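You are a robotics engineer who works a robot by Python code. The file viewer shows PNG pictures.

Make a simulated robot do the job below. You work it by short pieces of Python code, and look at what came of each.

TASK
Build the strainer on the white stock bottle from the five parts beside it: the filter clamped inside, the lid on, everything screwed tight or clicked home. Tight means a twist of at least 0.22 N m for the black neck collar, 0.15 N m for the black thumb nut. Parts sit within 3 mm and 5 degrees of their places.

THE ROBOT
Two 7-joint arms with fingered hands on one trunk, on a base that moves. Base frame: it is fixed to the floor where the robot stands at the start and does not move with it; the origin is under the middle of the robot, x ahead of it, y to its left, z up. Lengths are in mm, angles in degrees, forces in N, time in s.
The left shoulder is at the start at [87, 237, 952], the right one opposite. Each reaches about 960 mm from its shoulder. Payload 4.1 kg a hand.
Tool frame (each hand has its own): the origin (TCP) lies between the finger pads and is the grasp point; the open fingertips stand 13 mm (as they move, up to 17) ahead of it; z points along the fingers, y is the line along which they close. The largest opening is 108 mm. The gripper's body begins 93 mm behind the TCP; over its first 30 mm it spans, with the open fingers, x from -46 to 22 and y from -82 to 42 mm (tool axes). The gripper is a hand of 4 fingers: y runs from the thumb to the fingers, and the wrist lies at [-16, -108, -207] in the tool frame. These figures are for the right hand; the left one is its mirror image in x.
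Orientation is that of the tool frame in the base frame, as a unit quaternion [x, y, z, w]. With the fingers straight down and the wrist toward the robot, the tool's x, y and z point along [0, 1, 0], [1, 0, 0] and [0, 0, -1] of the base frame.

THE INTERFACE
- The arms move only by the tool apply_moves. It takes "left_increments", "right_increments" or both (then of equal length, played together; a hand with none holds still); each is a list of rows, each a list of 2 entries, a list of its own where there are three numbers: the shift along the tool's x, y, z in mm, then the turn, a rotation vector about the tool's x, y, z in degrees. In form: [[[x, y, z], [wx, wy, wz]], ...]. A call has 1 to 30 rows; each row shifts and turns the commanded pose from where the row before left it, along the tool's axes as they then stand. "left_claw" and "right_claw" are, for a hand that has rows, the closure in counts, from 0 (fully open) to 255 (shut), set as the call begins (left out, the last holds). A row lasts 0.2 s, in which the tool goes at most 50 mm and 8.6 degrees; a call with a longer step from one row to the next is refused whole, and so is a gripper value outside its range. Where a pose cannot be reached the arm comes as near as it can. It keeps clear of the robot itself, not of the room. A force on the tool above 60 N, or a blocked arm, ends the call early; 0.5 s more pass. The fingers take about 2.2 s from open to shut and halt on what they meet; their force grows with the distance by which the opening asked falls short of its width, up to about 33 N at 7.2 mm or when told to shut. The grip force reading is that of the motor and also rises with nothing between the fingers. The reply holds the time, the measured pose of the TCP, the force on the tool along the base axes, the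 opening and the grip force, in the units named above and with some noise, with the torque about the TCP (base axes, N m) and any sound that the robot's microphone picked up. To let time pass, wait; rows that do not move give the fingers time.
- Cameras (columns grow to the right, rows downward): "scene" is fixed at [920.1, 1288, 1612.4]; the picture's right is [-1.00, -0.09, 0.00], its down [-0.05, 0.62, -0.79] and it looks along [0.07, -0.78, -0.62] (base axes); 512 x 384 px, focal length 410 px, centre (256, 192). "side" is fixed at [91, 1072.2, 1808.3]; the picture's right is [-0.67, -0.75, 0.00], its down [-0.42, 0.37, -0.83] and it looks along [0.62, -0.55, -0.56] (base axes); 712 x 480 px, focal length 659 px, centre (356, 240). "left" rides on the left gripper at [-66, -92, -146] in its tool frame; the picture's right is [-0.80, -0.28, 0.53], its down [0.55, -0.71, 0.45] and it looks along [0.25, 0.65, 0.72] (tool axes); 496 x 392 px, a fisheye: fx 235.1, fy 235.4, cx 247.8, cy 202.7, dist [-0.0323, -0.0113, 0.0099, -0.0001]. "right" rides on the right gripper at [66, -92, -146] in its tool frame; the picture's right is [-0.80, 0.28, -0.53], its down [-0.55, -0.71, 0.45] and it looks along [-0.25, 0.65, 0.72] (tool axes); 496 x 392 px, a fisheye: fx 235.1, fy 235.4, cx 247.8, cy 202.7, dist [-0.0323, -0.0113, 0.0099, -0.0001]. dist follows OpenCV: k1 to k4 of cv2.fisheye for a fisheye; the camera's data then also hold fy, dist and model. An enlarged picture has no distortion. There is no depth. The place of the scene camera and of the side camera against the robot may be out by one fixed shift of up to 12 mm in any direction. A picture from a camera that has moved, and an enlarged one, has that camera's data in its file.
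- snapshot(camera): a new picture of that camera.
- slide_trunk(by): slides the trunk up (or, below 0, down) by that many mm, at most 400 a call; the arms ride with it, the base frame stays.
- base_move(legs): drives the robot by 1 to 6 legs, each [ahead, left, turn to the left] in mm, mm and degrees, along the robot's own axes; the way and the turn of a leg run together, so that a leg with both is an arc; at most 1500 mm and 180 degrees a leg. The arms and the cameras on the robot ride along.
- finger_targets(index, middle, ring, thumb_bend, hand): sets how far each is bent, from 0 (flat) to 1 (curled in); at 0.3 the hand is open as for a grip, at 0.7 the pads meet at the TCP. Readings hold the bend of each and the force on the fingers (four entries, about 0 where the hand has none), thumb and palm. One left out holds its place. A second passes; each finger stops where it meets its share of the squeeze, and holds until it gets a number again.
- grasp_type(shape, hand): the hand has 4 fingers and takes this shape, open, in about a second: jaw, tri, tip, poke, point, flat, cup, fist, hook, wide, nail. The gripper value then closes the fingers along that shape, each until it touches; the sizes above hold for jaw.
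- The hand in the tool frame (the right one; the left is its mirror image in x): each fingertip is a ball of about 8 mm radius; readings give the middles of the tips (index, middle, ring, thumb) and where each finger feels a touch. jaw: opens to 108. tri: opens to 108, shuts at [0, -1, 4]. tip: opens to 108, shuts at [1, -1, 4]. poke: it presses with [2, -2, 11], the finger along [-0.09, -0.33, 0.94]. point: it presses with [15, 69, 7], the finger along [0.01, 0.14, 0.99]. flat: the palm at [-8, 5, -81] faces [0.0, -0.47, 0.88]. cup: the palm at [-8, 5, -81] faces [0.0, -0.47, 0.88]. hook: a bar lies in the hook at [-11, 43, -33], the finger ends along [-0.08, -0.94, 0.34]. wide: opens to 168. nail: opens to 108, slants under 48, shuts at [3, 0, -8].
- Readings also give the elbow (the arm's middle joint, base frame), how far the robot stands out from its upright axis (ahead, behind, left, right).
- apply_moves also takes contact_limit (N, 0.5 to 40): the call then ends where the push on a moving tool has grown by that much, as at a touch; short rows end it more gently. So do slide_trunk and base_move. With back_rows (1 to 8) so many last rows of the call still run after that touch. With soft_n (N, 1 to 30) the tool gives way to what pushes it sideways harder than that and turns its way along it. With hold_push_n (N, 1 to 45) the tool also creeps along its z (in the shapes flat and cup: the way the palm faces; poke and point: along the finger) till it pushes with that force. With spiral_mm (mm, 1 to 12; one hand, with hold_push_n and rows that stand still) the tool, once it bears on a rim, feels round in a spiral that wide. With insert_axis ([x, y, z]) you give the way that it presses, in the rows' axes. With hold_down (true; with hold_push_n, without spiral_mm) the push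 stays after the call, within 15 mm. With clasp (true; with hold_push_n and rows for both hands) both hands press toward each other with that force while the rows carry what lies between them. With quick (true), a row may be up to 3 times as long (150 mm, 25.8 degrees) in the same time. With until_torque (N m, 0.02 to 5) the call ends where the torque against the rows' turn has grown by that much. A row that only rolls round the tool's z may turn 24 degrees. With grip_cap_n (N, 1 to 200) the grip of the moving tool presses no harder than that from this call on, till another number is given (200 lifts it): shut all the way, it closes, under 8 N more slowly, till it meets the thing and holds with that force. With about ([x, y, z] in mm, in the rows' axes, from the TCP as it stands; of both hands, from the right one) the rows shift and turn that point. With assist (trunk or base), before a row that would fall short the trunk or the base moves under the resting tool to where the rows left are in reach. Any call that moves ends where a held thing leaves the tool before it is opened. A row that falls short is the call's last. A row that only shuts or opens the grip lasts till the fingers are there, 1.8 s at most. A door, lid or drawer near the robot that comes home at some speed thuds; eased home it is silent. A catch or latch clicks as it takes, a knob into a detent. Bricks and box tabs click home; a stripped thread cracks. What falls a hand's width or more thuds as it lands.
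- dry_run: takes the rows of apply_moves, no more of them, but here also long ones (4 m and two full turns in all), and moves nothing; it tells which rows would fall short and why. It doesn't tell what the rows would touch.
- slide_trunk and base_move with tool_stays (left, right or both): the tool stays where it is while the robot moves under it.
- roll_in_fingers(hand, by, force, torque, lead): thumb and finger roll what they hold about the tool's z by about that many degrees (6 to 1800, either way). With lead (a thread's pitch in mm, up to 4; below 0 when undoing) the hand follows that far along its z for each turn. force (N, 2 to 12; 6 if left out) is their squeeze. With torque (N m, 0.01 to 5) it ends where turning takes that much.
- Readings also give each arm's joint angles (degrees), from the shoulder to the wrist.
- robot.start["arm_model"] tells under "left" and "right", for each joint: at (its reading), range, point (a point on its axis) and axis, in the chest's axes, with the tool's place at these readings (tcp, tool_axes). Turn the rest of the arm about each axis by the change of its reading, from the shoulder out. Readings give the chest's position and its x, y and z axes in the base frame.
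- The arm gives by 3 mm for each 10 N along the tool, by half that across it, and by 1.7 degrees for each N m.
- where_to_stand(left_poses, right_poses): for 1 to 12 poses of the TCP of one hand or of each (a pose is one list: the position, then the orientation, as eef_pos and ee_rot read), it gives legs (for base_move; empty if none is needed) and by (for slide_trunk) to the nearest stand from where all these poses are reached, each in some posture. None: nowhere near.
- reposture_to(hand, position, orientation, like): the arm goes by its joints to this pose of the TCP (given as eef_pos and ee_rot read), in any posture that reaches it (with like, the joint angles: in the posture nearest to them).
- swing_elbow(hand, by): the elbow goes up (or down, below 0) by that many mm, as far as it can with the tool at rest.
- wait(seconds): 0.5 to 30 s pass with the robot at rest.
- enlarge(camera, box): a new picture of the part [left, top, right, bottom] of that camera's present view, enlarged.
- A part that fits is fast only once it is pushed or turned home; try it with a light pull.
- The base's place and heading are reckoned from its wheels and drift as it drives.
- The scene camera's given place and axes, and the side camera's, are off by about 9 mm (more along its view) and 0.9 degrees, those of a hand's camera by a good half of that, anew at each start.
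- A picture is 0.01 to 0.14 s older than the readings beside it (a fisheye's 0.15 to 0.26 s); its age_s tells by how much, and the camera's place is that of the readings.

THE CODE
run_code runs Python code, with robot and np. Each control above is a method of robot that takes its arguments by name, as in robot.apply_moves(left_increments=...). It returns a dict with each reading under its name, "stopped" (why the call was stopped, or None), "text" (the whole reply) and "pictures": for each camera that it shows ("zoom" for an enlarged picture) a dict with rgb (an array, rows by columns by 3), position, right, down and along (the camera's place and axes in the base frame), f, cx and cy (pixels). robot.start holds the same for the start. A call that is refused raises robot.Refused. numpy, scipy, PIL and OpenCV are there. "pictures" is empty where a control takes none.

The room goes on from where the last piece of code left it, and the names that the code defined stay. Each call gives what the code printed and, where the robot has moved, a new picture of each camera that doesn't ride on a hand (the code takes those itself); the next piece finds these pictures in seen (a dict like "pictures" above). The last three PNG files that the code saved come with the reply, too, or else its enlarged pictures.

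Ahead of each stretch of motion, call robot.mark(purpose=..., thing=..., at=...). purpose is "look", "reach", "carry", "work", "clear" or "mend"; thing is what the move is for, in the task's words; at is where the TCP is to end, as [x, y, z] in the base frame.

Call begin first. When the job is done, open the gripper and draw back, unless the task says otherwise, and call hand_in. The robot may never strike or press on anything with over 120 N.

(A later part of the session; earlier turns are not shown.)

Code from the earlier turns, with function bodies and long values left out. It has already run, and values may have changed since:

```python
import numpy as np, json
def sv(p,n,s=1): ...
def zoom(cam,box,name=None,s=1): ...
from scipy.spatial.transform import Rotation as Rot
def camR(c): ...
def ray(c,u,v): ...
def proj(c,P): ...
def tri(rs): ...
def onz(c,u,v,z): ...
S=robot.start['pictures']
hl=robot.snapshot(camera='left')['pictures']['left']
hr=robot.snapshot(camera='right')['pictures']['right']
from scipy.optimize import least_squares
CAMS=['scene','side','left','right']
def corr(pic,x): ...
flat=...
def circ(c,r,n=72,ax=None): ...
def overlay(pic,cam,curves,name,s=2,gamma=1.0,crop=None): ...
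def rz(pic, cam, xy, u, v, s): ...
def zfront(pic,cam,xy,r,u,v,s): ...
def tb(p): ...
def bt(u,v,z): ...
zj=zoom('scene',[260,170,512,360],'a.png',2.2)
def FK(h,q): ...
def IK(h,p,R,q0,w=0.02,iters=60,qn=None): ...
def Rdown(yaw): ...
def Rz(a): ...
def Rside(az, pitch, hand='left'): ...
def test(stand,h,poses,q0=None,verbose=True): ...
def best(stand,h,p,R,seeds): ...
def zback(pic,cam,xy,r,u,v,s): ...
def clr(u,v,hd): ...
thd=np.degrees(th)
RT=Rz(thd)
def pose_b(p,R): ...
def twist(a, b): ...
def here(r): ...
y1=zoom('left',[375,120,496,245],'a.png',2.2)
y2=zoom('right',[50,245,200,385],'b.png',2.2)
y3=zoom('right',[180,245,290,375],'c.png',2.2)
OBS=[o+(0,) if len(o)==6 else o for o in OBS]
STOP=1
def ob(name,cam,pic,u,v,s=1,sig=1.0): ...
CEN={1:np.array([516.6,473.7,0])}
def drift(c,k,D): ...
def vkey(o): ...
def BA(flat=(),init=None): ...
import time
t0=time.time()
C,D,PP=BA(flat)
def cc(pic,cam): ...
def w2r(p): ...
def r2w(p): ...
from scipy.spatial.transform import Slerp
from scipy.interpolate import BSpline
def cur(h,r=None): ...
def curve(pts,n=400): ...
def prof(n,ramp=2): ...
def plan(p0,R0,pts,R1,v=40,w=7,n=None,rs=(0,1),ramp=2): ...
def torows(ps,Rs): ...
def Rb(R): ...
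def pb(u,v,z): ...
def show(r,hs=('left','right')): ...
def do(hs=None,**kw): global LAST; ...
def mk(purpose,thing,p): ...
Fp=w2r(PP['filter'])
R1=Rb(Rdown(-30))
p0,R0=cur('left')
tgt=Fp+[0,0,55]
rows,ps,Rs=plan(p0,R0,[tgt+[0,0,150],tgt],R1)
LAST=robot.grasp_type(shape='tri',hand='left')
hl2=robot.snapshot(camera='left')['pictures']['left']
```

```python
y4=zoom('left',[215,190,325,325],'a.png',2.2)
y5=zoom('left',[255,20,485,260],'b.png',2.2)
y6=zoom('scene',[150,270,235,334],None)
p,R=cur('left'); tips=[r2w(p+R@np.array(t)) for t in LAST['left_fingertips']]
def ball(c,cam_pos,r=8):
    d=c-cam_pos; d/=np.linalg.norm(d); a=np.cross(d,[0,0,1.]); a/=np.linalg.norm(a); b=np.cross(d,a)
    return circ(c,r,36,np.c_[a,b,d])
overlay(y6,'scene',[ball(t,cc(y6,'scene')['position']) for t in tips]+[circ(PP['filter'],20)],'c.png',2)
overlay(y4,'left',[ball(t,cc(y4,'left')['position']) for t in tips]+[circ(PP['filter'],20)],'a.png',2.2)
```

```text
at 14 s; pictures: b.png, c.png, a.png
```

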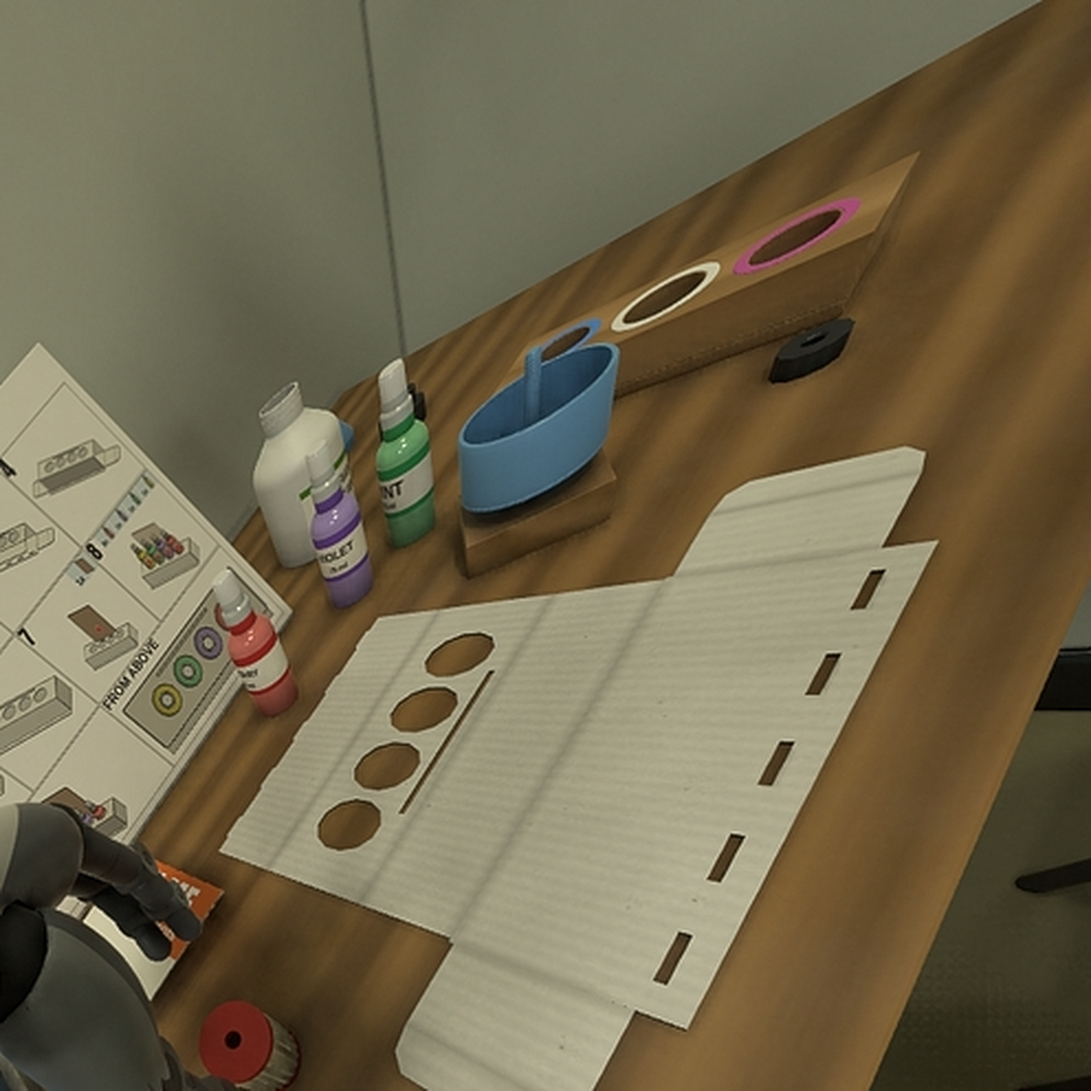

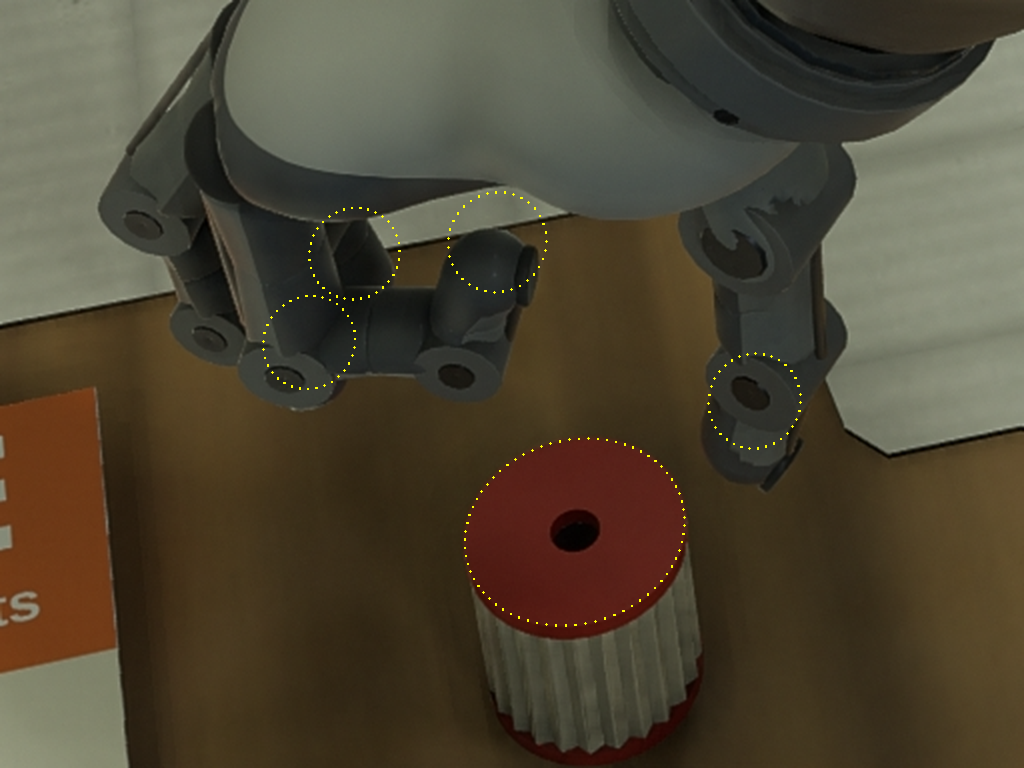

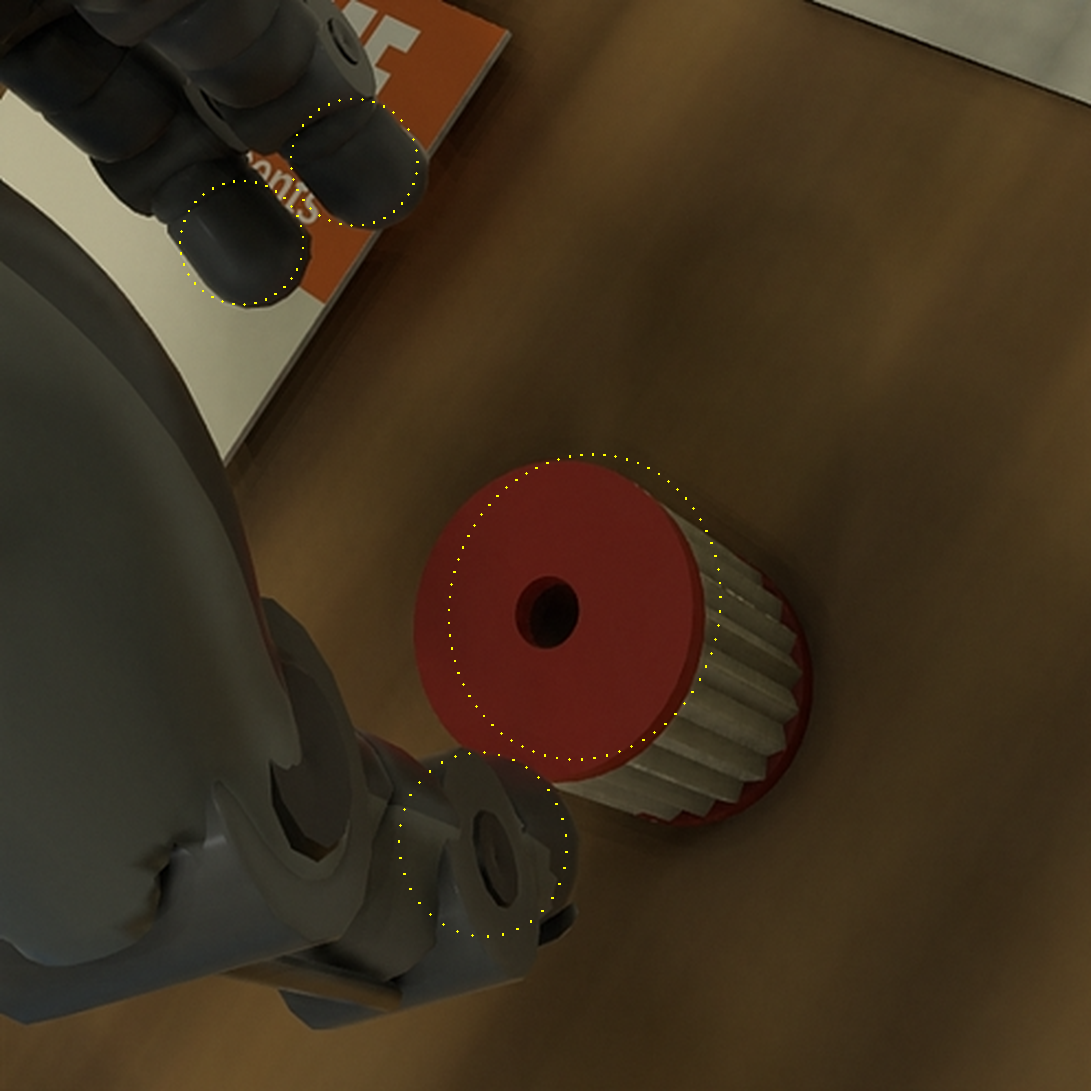

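```python
for n,u,v in [('filter',233,1040),('c1',379,617),('c2',220,851),('c3',688,1028),('c4',938,541),('h1',460,654),('h2',424,709),('h3',388,766),('h4',349,825),('try',224,891),('ptop',38,343),('rwhite',666,296),('rpink',796,236),('nut',814,337),('rc2',919,152),('neck',279,398)]: ob(n,'left',y5,u,v,2.2,0.7)
ob('filter','left',y4,547,612,2.2,1.0); ob('try','left',y4,510,32,2.2,1.5)
# fingertip sightings: (camera, pic, u, v, sigma, stop, hand, tool pose p,R, point in tool)
TIPS=[]
def tipob(cam,pic,u,v,s,h,pt,sig,r=None):
    p,R=cur(h,r); TIPS.append((cam,{k:x for k,x in pic.items() if k!='rgb'},(u+.5)/s-.5,(v+.5)/s-.5,sig,STOP,h,p,R,np.array(pt,float)))
ft=LAST['left_fingertips']
tipob('scene',y6,747,440,2,'left',ft[3],2); tipob('scene',y6,488,279,2,'left',ft[2],3)
tipob('left',y4,364,166,2.2,'left',ft[0],2.5); tipob('left',y4,247,245,2.2,'left',ft[1],2.5)
def BA(flat=(),vs=(1.5,1.5,1.5,.15,.15,.15),nfev=25):
    names=sorted({o[0] for o in OBS}); ks=sorted(CEN); views=[]
    def vid(h,p):
        j=next((j for j,(c,q) in enumerate(views) if c==h and np.linalg.norm(q-p)<3),None)
        if j is None: views.append((h,p)); j=len(views)-1
        return j
    vi=[vid(o[1],np.array(o[2]['position'])) if o[1] in('left','right') else -1 for o in OBS]
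    ti=[vid(t[6],t[7]+t[8]@np.array([-66 if t[6]=='left' else 66,-92,-146])) for t in TIPS]
    p0=[PP[n] if n in PP else tri([ray(drift(corr(o[2],C[o[1]]),o[6],D),o[3],o[4]) for o in OBS if o[0]==n])[0] for n in names]
    groups={}
    for i,o in enumerate(OBS): groups.setdefault((o[1],o[6],vi[i],o[2]['f'],o[2]['cx'],o[2]['cy'],tuple(o[2]['position'])),[]).append(i)
    n1=24+3*len(ks); n2=n1+6*len(views); idx={n:i for i,n in enumerate(names)}
    UV=np.array([[o[3],o[4]] for o in OBS]); SG=np.array([o[5] for o in OBS]); PI=np.array([idx[o[0]] for o in OBS])
    def vcam(c,j,V):
        R=Rot.from_rotvec(np.radians(V[j,3:])).as_matrix(); c=dict(c); c['position']=R@(c['position']-views[j][1])+views[j][1]+V[j,:3]
        for a in('right','down','along'): c[a]=R@c[a]
        return c
    def f(x):
        C_={c:x[6*i:6*i+6] for i,c in enumerate(CAMS)}; D_={k:x[24+3*i:27+3*i] for i,k in enumerate(ks)}; V=x[n1:n2].reshape(-1,6); Pp=x[n2:].reshape(-1,3); r=np.zeros((len(OBS),2))
        for g,ii in groups.items():
            c=corr(OBS[ii[0]][2],C_[g[0]])
            if g[2]>=0: c=drift(vcam(c,g[2],V),g[1],D_)
            r[ii]=(proj(c,Pp[PI[ii]])-UV[ii])/SG[ii,None]
        rt=[]
        for t,j in zip(TIPS,ti):
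            c=corr(t[1],C_[t[0]]); w=t[7]+t[8]@t[9]
            if t[0]!=t[6]:
                w=Rot.from_rotvec(np.radians(V[j,3:])).apply(w-views[j][1])+views[j][1]+V[j,:3]
                if t[5]: d=D_[t[5]]; w=Rz(d[2])@(w-CEN[t[5]])+CEN[t[5]]+[d[0],d[1],0]
            rt.append((proj(c,w)[0]-[t[2],t[3]])/t[4])
        out=[r.ravel()]+rt+[C_[c]/([9,9,12,.55,.55,.55] if c in('scene','side') else [3,3,3,.3,.3,.3]) for c in CAMS]+[D_[k]/[30,30,2] for k in ks]+[(V/vs).ravel()]
        for g in flat:
            zs=Pp[[idx[n] for n in g],2]; out.append((zs-zs.mean())/0.4)
        return np.concatenate(out)
    x0=np.r_[np.concatenate([C[c] for c in CAMS]),np.concatenate([D[k] for k in ks]),np.zeros(6*len(views)),np.ravel(p0)]
    s=least_squares(f,x0,loss='soft_l1',f_scale=2,x_scale='jac',max_nfev=nfev); x=s.x
    fr=f(x); res=fr[:2*len(OBS)].reshape(-1,2)
    print('rms',np.sqrt((res**2).mean()),'cost',s.cost,'tips',fr[2*len(OBS):2*len(OBS)+2*len(TIPS)].round(1))
    for o,r_ in zip(OBS,res):
        if np.abs(r_).max()>2: print('outlier',o[0],o[1],o[6],r_)
    for vw,vv in zip(views,x[n1:n2].reshape(-1,6).round(2)): print(vw[0],vw[1].round(),vv)
    return {c:x[6*i:6*i+6] for i,c in enumerate(CAMS)},{k:x[24+3*i:27+3*i] for i,k in enumerate(ks)},dict(zip(names,x[n2:].reshape(-1,3)))
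C,D,PP=BA(flat); print(C,D)
for k in ['neck','collar','filter','nut','c1','rb1']: print(k,PP[k],tb(PP[k]))
print(LAST['chest position'],LAST['chest axes'])
```

```text
rms 0.4373482504252851 cost 43.118449811934326 tips [-0.5 -1.3 -0.3 -0.3 -0.5  0.7  0.4  0.8]
outlier rc1 right 0 [-0.47 -2.42]
left [ 405.  365. 1190.] [ 1.04  0.07  1.21  0.06 -0.15 -0.02]
right [ 601.   15. 1242.] [-0.79  0.16  0.75  0.06 -0.03  0.03]
left [ 853.  907. 1440.] [ 0.01 -0.12 -0.02 -0.03  0.08  0.02]
right [1105.  594. 1492.] [-0.2   0.09 -0.33 -0.04  0.05  0.05]
left [ 974.  700. 1037.] [ 0.2   0.06 -1.63 -0.   -0.01 -0.07]
{'scene': array([ 9.08, -1.33, 13.16, -0.39,  0.28,  0.33]), 'side': array([ 2.64, -0.77,  0.85,  0.34, -0.64, -0.05]), 'left': array([-2.71, -4.31,  0.22,  0.1 , -0.16,  0.21]), 'right': array([-1.13,  1.33, -5.05,  0.1 , -0.35, -0.18])} {1: array([ 7.85,  7.9 , -0.18])}
neck [1506.75  369.27  922.57] [440.56 387.31 922.57]
collar [1550.73  203.17  830.87] [427.11 216.03 830.87]
filter [1081.98  758.66  843.95] [168.54 895.31 843.95]
nut [1201.26  234.19  811.14] [107.59 360.91 811.14]
c1 [1313.07  461.54  801.67] [288.31 538.47 801.67]
rb1 [1211.17  194.68  800.81] [103.86 320.35 800.81]
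[522.4, 478.3, 1194.1] [[0.9851, 0.1717, -0.0044], [-0.1717, 0.9851, -0.0008], [0.0042, 0.0015, 1.0]]
at 14 s; pictures: none, as the robot has not moved
```

```python
def hc(pic,h): return corr(pic,C[h])   # hand camera in the robot's own frame
def hit(pic,h,u,v,s,z): return onz(hc(pic,h),(u+.5)/s-.5,(v+.5)/s-.5,z)
Fp=hit(y4,'left',547,612,2.2,PP['filter'][2]+1.6); print(Fp,w2r(PP['filter']))
p0,R0=cur('left'); R1=Rb(Rdown(-30))
tgt=Fp+[0,0,-1]-R1@[1.3,1.2,0]
rows,ps,Rs=plan(p0,R0,[tgt+[0,0,25],tgt],R1,v=14)
mk('reach','filter',tgt)
r=do(left_increments=rows); print(tgt)
y7=zoom('left',[215,190,325,325],None); overlay(y7,'left',[circ(PP['filter'],19.8)],'a.png',2)
```

```text
[1072.96  752.68  845.55] [1073.27  752.48  843.95]
t 15.8 stopped None
  > left joints allow a turn about the tool's z of: [230.0, -60.0]
left pos [1072.   751.9  845.8] tab [167.14 895.18 845.8 ] yaw -30.0 z [-0.004, 0.002, -1.0] F [0.1, 0.4, -0.1] T [-0.01, 0.02, 0.02] w 65.5 gf 0.1
   q [35.8, 51.2, -52.2, 122.7, 31.2, -71.1, 51.0] elb [ -75. 1261. 1011.] tips [[-8.4, 40.8, 4.3], [10.7, 41.4, 5.6], [26.9, -8.0, -59.7], [3.8, -40.0, 2.9]] ff [0.0, 0.0, 0.1, 0.1, 0.0, 0.0]
[1071.55  751.62  844.55]
at 16 s; pictures: scene, side, a.png
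```

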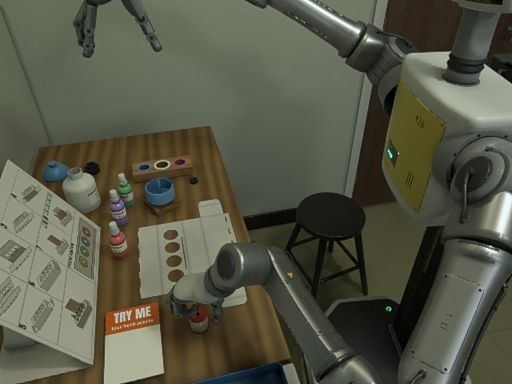

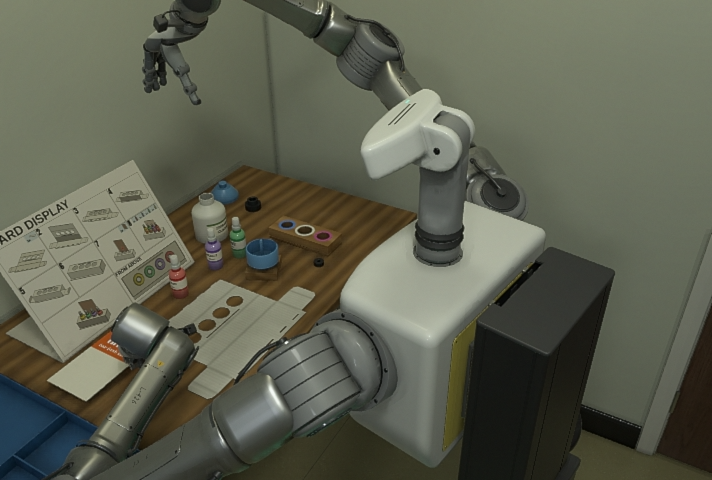

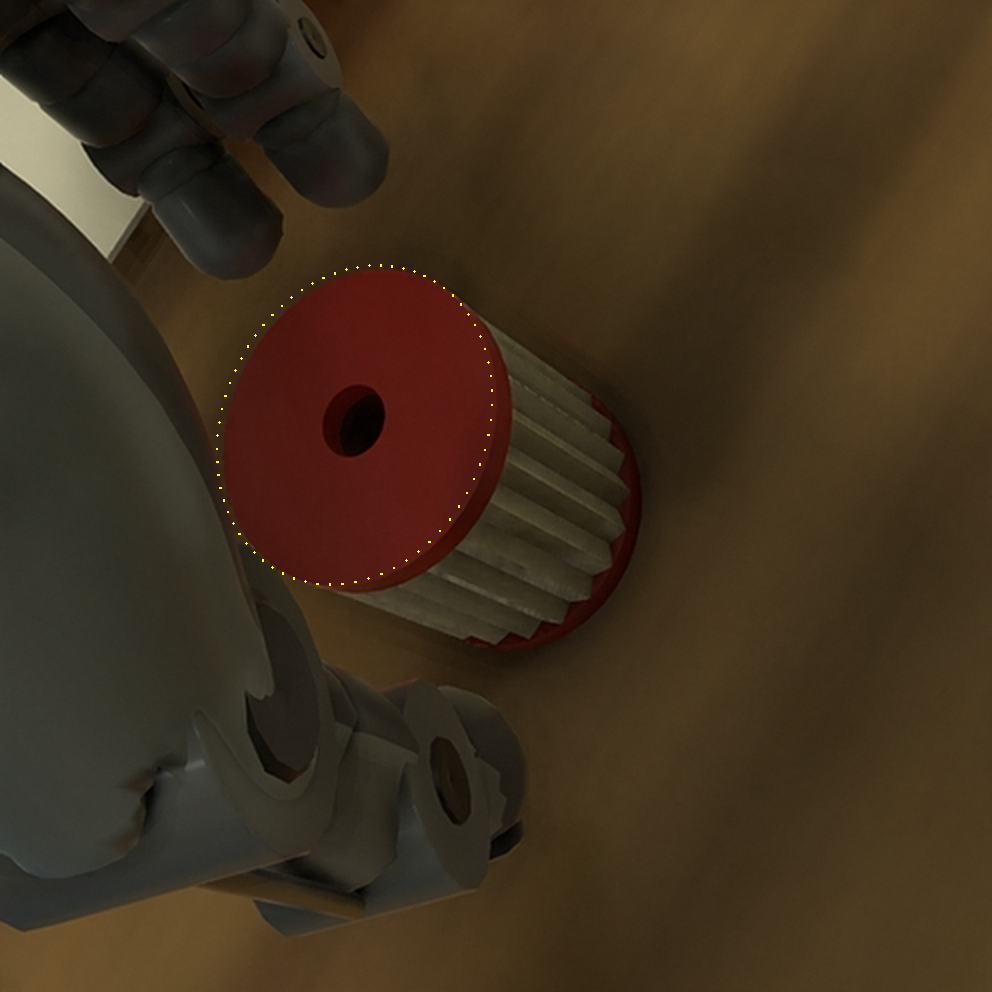

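```python
Z=[[0,0,0],[0,0,0]]
r=do(left_increments=[[[0,0,2.8],[0,0,0]]]+[Z]*4,left_claw=255,grip_cap_n=12)
y7=zoom('left',[215,190,325,325],None); overlay(y7,'left',[circ(PP['filter'],19.5)],'a.png',2)
```

```text
t 17.3 stopped None
  > left joints allow a turn about the tool's z of: [230.0, -60.0]
left pos [1071.3  752.1  843. ] tab [166.55 895.6  843.  ] yaw -30.0 z [-0.004, 0.002, -1.0] F [-0.2, -0.2, 1.6] T [0.03, -0.02, -0.04] w 31.7 gf 2.8
   q [35.5, 51.1, -52.3, 122.5, 30.9, -70.7, 50.8] elb [ -79. 1264. 1008.] tips [[-10.4, 22.5, 5.5], [8.8, 20.7, 5.3], [26.9, -8.0, -59.7], [2.0, -28.9, 3.3]] ff [0.8, 1.6, 0.1, 0.1, 2.2, 0.0]
at 17 s; pictures: scene, side, a.png
```

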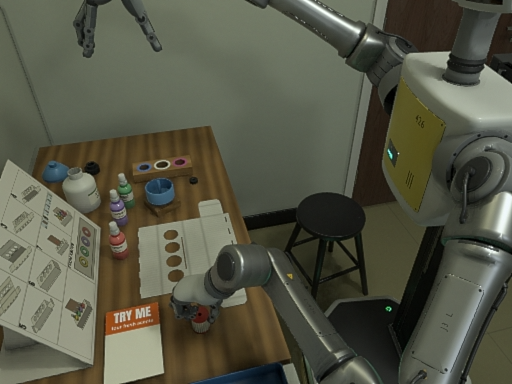

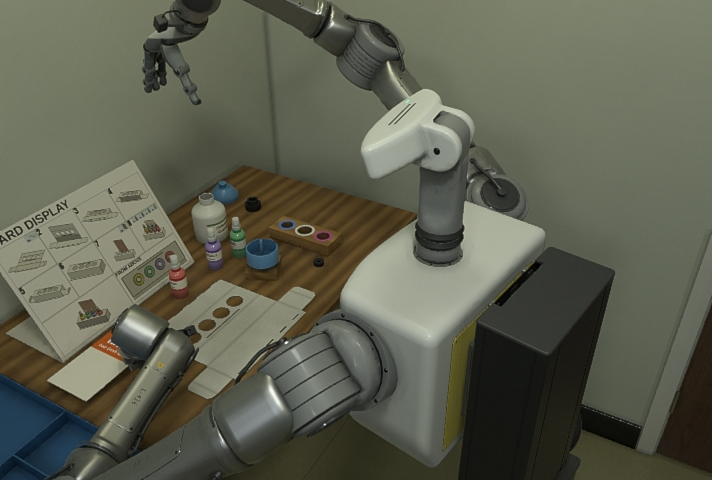

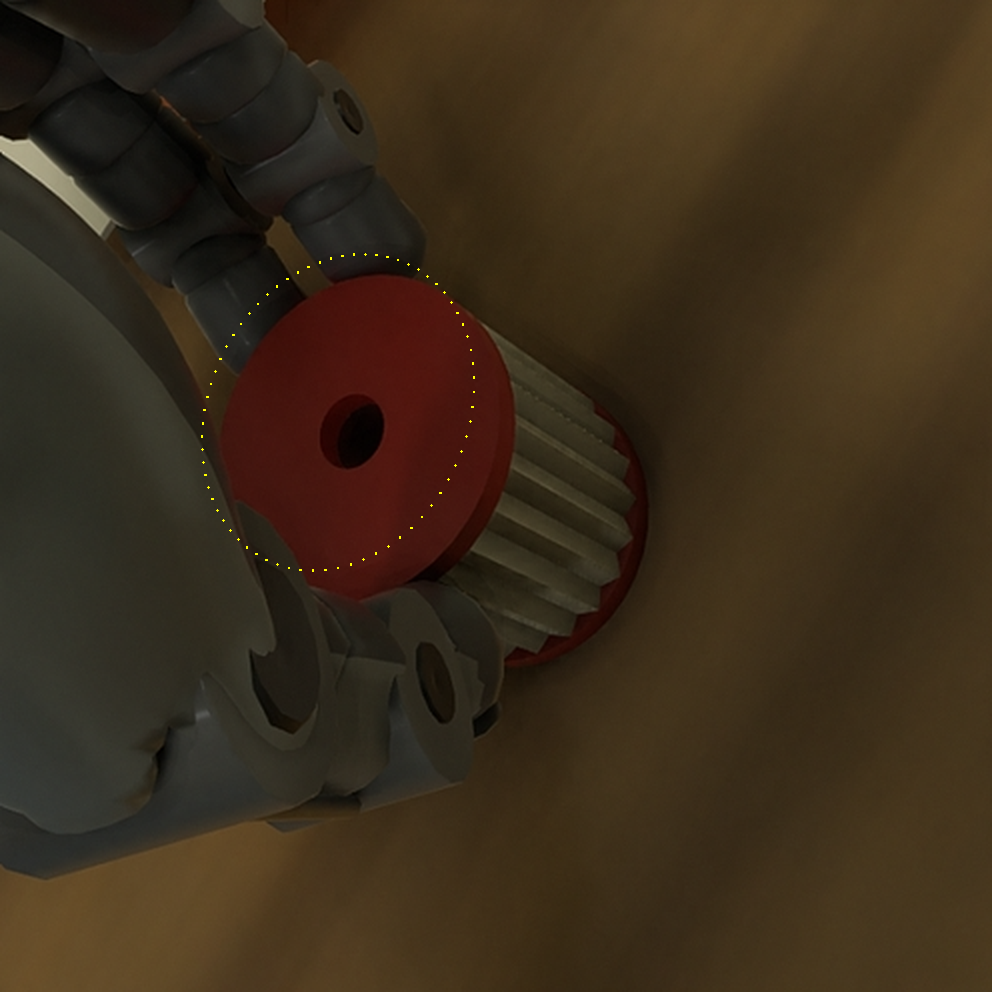

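```python
th=np.arctan2(*(PP['tc2']-PP['tc1'])[[1,0]]); thd=np.degrees(th); RT=Rz(thd)
eu=np.array([np.cos(th),np.sin(th),0]);ev=np.array([-np.sin(th),np.cos(th),0]);O=PP['tc1']*[1,1,0]
print(thd)
for k in ['neck','collar','lid','cuprim','stud','nut','mint','violet','yellow','ptop','tc2','rc1','rc4','foot2']: print(k,tb(PP[k]))
c=drift(corr(zj,C['scene']),0,D)
for n,u,v,z in [('foot2',228,650,5),('foot3',475,548,5),('base b',715,622,30),('base c',930,777,30)]:
    p=onz(c,u/2.2,v/2.2,z); print(n,p,tb(p))
print('legA',tb(onz(corr(hr,C['right']),40,182,0)),tb(onz(corr(hl,C['left']),547/2,549/2,0)))
print('robot',tb(r2w(CEN[1])),9.9+D[1][2]-thd)
def segd(a,b,c,d):
    s=np.linspace(0,1,25)[:,None]; A=a+(b-a)*s; t=np.clip((A-c)@(d-c)/((d-c)@(d-c)),0,1)[:,None]; return np.linalg.norm(A-c-t*(d-c),axis=1).min()
def links(st,h,q):
    u,v,hd,by=st; Rc=Rz(hd); c0=np.array([u,v,943+by])+Rc@[4,0,0]; p,R,pts,ax=FK(h,q); W=pts@Rc.T+c0; t=Rc@p+c0
    return [(W[1],W[3],65),(W[3],W[5]-(W[5]-W[4])@(Rc@ax[5])*(Rc@ax[5]),55),(W[5]-(W[5]-W[4])@(Rc@ax[5])*(Rc@ax[5]),W[5],60),(W[5],W[6],60),(W[6],t,55)]
sc=tb(S['scene']['position']); sd=tb(S['side']['position']); nk=tb(PP['neck'])
st=(-200,760,-10,250); outl=[]
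for u in (220,260,300):
  for v in (660,720,780,840):
    for z in (930,1000):
      for y in (-30,-50):
        b=best(st,'left',(u,v,z),Rdown(y),[LAST['left_joint angles']])
        if b[1]>1: continue
        cl=[min(segd(a,b_,cam,nk+[0,0,dz])-r_ for a,b_,r_ in links(st,'left',b[3]) for dz in(0,70)) for cam in(sc,sd)]
        outl.append((round(min(cl)),u,v,z,y,np.round(cl),round(b[2]),b[3].round(),b[4].round()))
for o in sorted(outl,key=lambda o:-o[0])[:14]: print(*o)
```

```text
19.226428063061345
neck [448.22 377.59 922.57]
collar [435.04 206.28 830.87]
lid [551.33 197.32 849.7 ]
cuprim [221.83 443.52 873.5 ]
stud [222.25 443.35 894.78]
nut [115.28 350.65 811.14]
mint [321.61 416.08 912.84]
violet [343.18 487.97 912.87]
yellow [574.39 445.49 912.91]
ptop [ 550.55  505.95 1064.09]
tc2 [630.85  -0.   801.64]
rc1 [111.3  310.24 833.32]
rc4 [300.29 240.15 833.52]
foot2 [-324.28  423.39    4.3 ]
foot2 [759.56 158.08   5.  ] [-326.84  424.24    5.  ]
foot3 [492.15   8.88   5.  ] [-628.47  371.42    5.  ]
base b [266.95 102.74  30.  ] [-810.21  534.2    30.  ]
base c [104.4  262.79  30.  ] [-910.99  738.86   30.  ]
legA [ 49.91 980.51   0.  ] [ 34.19 975.04   0.  ]
robot [-442.31  807.14    0.  ] -9.504260338707683
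65 300 720 930 -30 [79. 65.] 5 [ 59.  46. -73. 139.  32. -88.  82.] [ 265. 1122. 1090.]
62 300 720 930 -50 [62. 85.] 6 [ 54.  49. -65. 138.  39. -76.  57.] [ 246. 1149. 1075.]
50 300 660 930 -50 [56. 50.] 12 [ 60.  41. -69. 132.  38. -78.  61.] [ 273. 1088. 1076.]
33 300 660 1000 -50 [38. 33.] 9 [ 70.  44. -68. 135.  49. -78.  66.] [ 293. 1088. 1150.]
32 260 660 930 -50 [92. 32.] 6 [ 60.  40. -73. 138.  35. -81.  68.] [ 275. 1082. 1076.]
19 300 660 930 -30 [74. 19.] 11 [ 65.  38. -77. 133.  34. -89.  86.] [ 289. 1059. 1099.]
7 300 660 1000 -30 [56.  7.] 7 [ 79.  43. -77. 137.  46. -87.  92.] [ 305. 1058. 1193.]
-3 260 660 930 -30 [112.  -3.] 6 [ 68.  37. -81. 138.  32. -93.  93.] [ 293. 1046. 1106.]
at 17 s; pictures: none, as the robot has not moved
```

```python
a=tuple(tb(r2w(np.r_[LAST['robot x, y, heading'][:2],0]))[:2])+(LAST['robot x, y, heading'][2]+D[1][2]-thd,); goal=(-203,748,-10)
rel=Rz(-goal[2])@(np.array([300,700,0])-[goal[0],goal[1],0]); w=Rz(a[2])@rel+[a[0],a[1],955]
p0,R0=cur('left'); tgt=pb(*w); R1=Rb(Rdown(-50+a[2]-goal[2]))
rows,ps,Rs=plan(p0,R0,[p0+[0,0,70],p0+[-10,-10,112],tgt],R1,v=30,rs=(0.2,1))
rows=[Z,Z]+rows
print(a,w,len(rows),robot.dry_run(left_increments=rows)['text'])
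mk('carry','filter',tgt)
r=do(left_increments=rows)
y8=zoom('left',[215,190,325,325],'a.png',2)
```

```text
(np.float64(-442.40259193647586), np.float64(807.1708186190249), np.float64(-9.504260338707683)) [ 60.99 763.52 955.  ] 13 every row is in reach
left fingertips at the last pose, as now bent (base frame): [[1019.0, 581.0, 948.0], [1028.0, 598.0, 948.0], [1012.0, 627.0, 1013.0], [981.0, 617.0, 950.0]]
t 20.5 stopped None
  > left joints allow a turn about the tool's z of: [240.0, -100.0]
left pos [1006.4  599.3  954.3] tab [ 61.4  762.88 954.3 ] yaw -49.6 z [0.004, 0.005, -1.0] F [0.0, -0.3, -0.3] T [0.01, -0.01, 0.02] w 29.8 gf 11.9
   q [50.7, 42.6, -56.1, 138.7, 41.2, -85.7, 52.8] elb [   3. 1172. 1043.] tips [[-10.3, 21.5, 3.8], [8.3, 20.2, 5.0], [27.5, -3.7, -71.2], [2.4, -27.2, 2.5]] ff [5.8, 5.9, 0.0, 0.0, 12.0, 0.0]
at 21 s; pictures: scene, side, a.png
```

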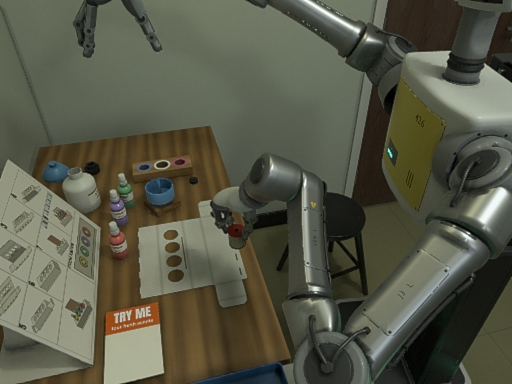

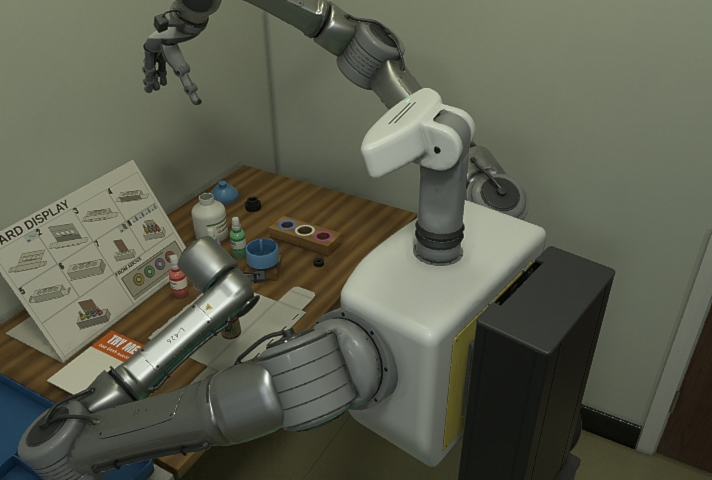

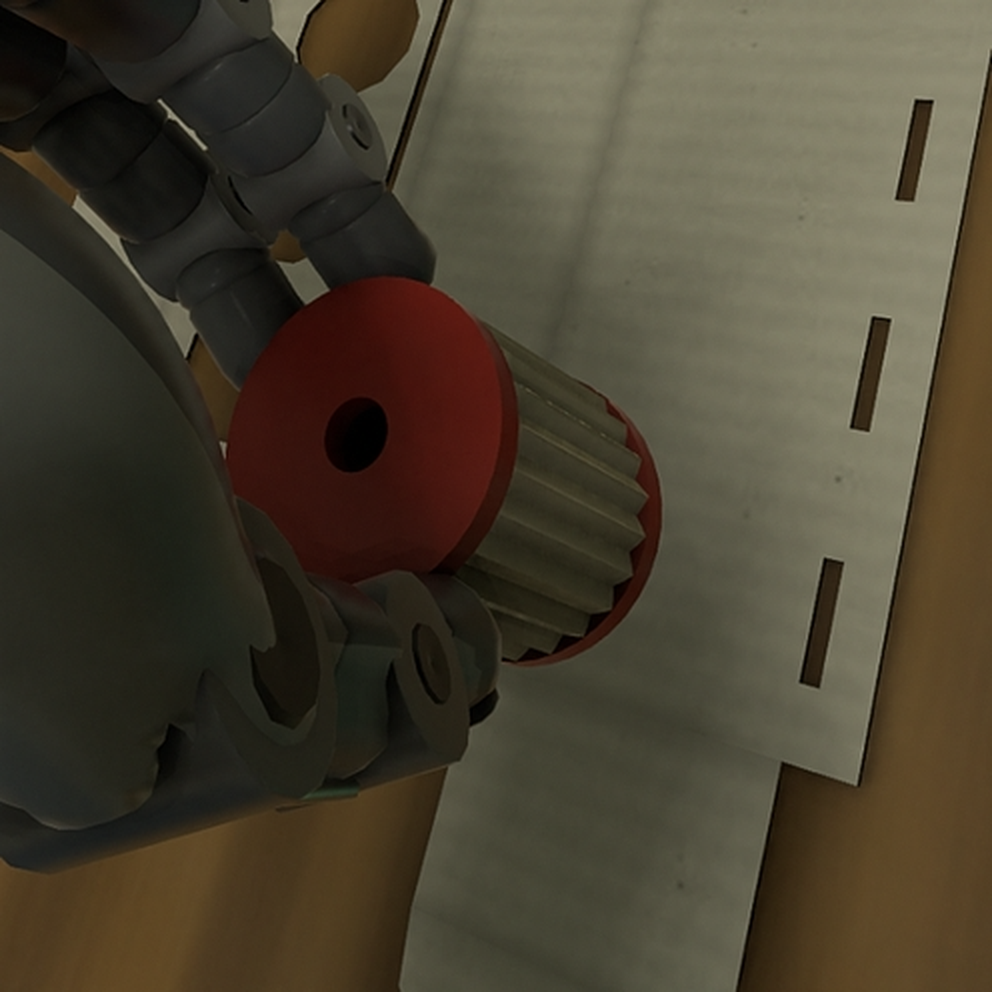

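```python
leg=twist(a,goal); print(leg)
mk('reach','black neck collar',w2r(PP['collar']))
r=robot.base_move(legs=[leg]); LAST=r; print(r['robot x, y, heading'],r['chest position'])
xy=r['robot x, y, heading']; wtrue=r2w([xy[0],xy[1],0])
CEN[2]=np.array([xy[0],xy[1],0.]); D[2]=np.r_[(wtrue-CEN[2])[:2],D[1][2]]; STOP=2
show(r); print(tb(wtrue),xy[2]+D[2][2]-thd)
hl3=robot.snapshot(camera='left')['pictures']['left'];hr3=robot.snapshot(camera='right')['pictures']['right']
pts=[np.array([v for k,v in PP.items()])]
overlay(hl3,'left',pts,'a.png',2); overlay(hr3,'right',pts,'b.png',2)
```

```text
[245.96665166418308, -17.76435943360789, -0.49573966129231734]
[765.3, 498.5, 9.9] [769.0, 502.6, 1195.4]
t 23.3 stopped None
left pos [1253.7  623.7  954.8] tab [302.76 703.73 954.8 ] yaw -49.7 z [0.004, 0.005, -1.0] F [-1.0, -0.2, -0.4] T [0.01, 0.01, 0.0] w 29.6 gf 12.3
   q [50.7, 42.6, -56.1, 138.7, 41.2, -85.7, 52.8] elb [ 241. 1115. 1041.] tips [[-10.3, 21.5, 3.8], [8.3, 20.2, 5.0], [27.5, -3.7, -71.2], [2.4, -27.2, 2.5]] ff [5.8, 6.0, 0.0, 0.0, 11.9, 0.1]
right pos [1453.8  567.  1344.7] tab [ 472.65  583.77 1344.7 ] yaw -9.6 z [-0.001, -0.002, -1.0] F [-0.2, 0.4, -0.1] T [-0.01, 0.0, -0.01] w 107.9 gf 0.0
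   q [111.8, 42.2, -59.8, 62.4, -102.8, 95.2, -137.0] elb [ 157.  369. 1406.] tips [[9.8, 60.9, 3.7], [-9.8, 62.5, 4.7], [-28.1, 62.0, -0.7], [-6.6, -61.2, 2.2]] ff [0.0, 0.1, 0.0, 0.0, 0.1, 0.0]
[-199.5  747.9    0. ] -9.504260338707683
at 23 s; pictures: scene, side, a.png, b.png
```

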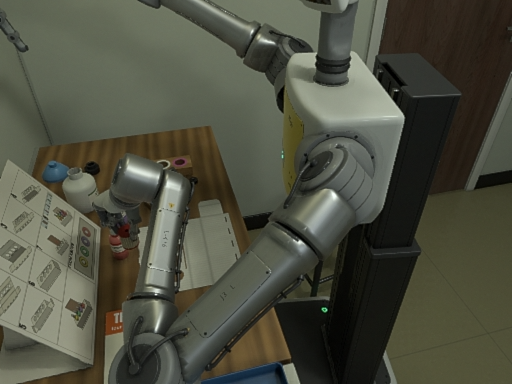

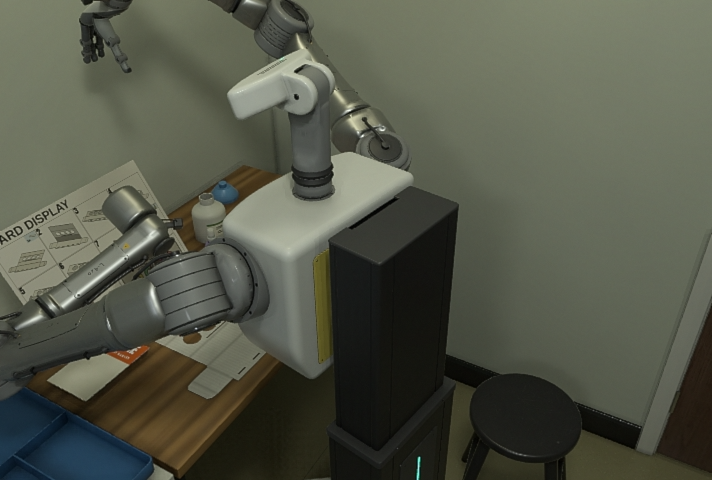

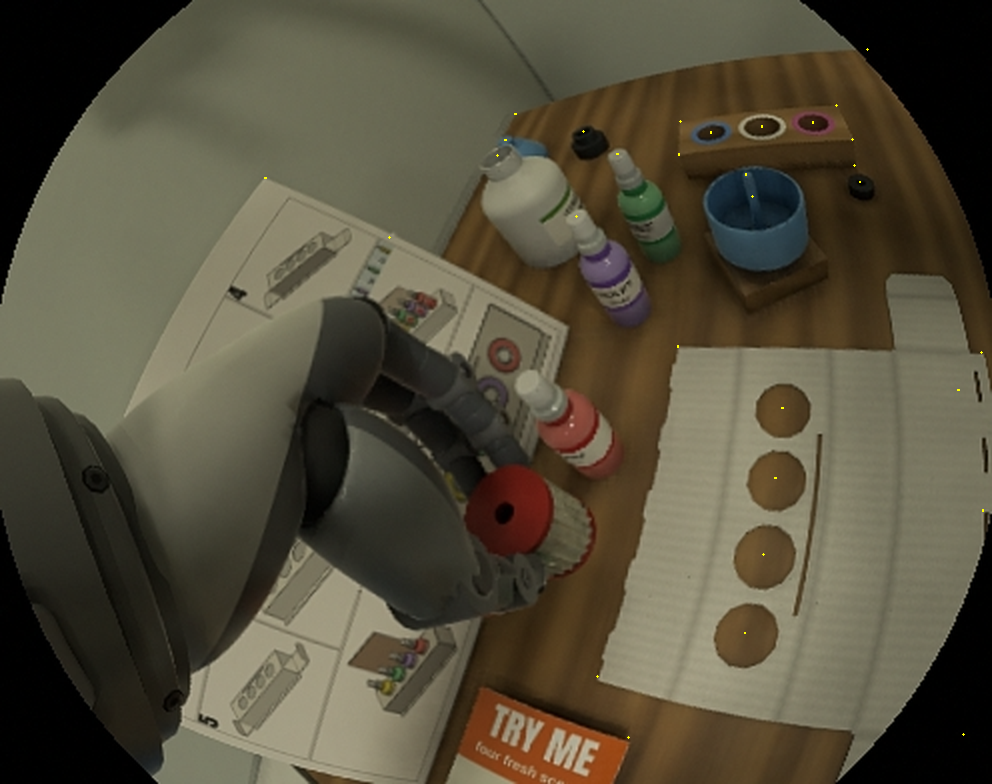

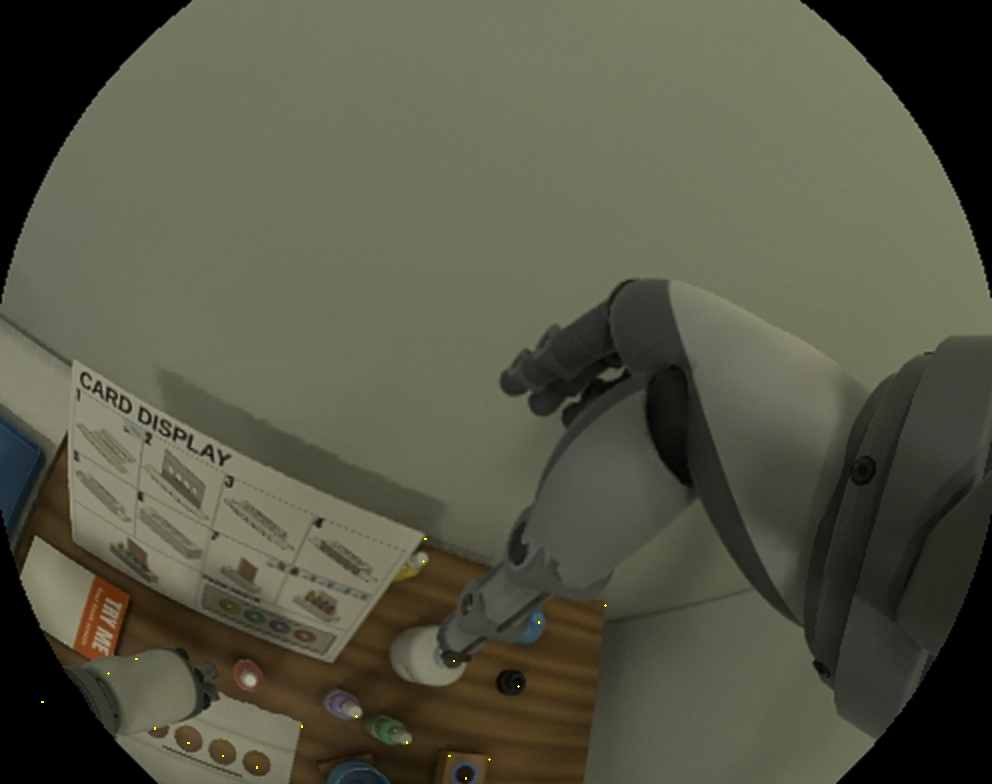

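```python
yl1=zoom('left',[225,45,345,145],None); yl2=zoom('left',[330,45,450,165],None)
Kp=w2r(PP['collar']); R1=Rb(Rdown(-20))
p0,R0=cur('right'); tgt=Kp+[0,0,35]
rows,ps,Rs=plan(p0,R0,[pb(440,300,1180),tgt+[0,0,130],tgt],R1)
print(len(rows),robot.dry_run(right_increments=rows)['text'])
mk('reach','black neck collar',Kp+[0,0,-15])
LAST=robot.grasp_type(shape='tri',hand='right')
r=do(right_increments=rows,right_claw=95)
hr4=robot.snapshot(camera='right')['pictures']['right']; overlay(hr4,'right',[circ(PP['collar'],15.8),circ(PP['neck'],19.3)],'a.png',2)
sv(yl1,'b.png',2.2); sv(yl2,'c.png',2.2)
```

```text
19 every row is in reach
right fingertips at the last pose, as now bent (base frame): [[1604.0, 206.0, 863.0], [1604.0, 187.0, 863.0], [1604.0, 169.0, 867.0], [1481.0, 192.0, 865.0]]
t 29.3 stopped None
  > right joints allow a turn about the tool's z of: [120.0, -10.0]
right pos [1542.7  199.6  866.6] tab [434.44 207.7  866.6 ] yaw -19.9 z [0.0, 0.0, -1.0] F [0.2, 0.4, -1.0] T [0.02, 0.0, 0.0] w 68.3 gf 0.1
   q [57.5, 70.1, -65.2, 76.6, -114.6, 46.6, -140.7] elb [  13.  158. 1172.] tips [[8.3, 41.5, 4.3], [-9.1, 40.2, 3.7], [-27.7, -7.8, -58.7], [-4.6, -42.2, 2.6]] ff [0.1, 0.1, 0.1, 0.0, 0.0, 0.1]
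at 29 s; pictures: scene, side, a.png, b.png, c.png
```

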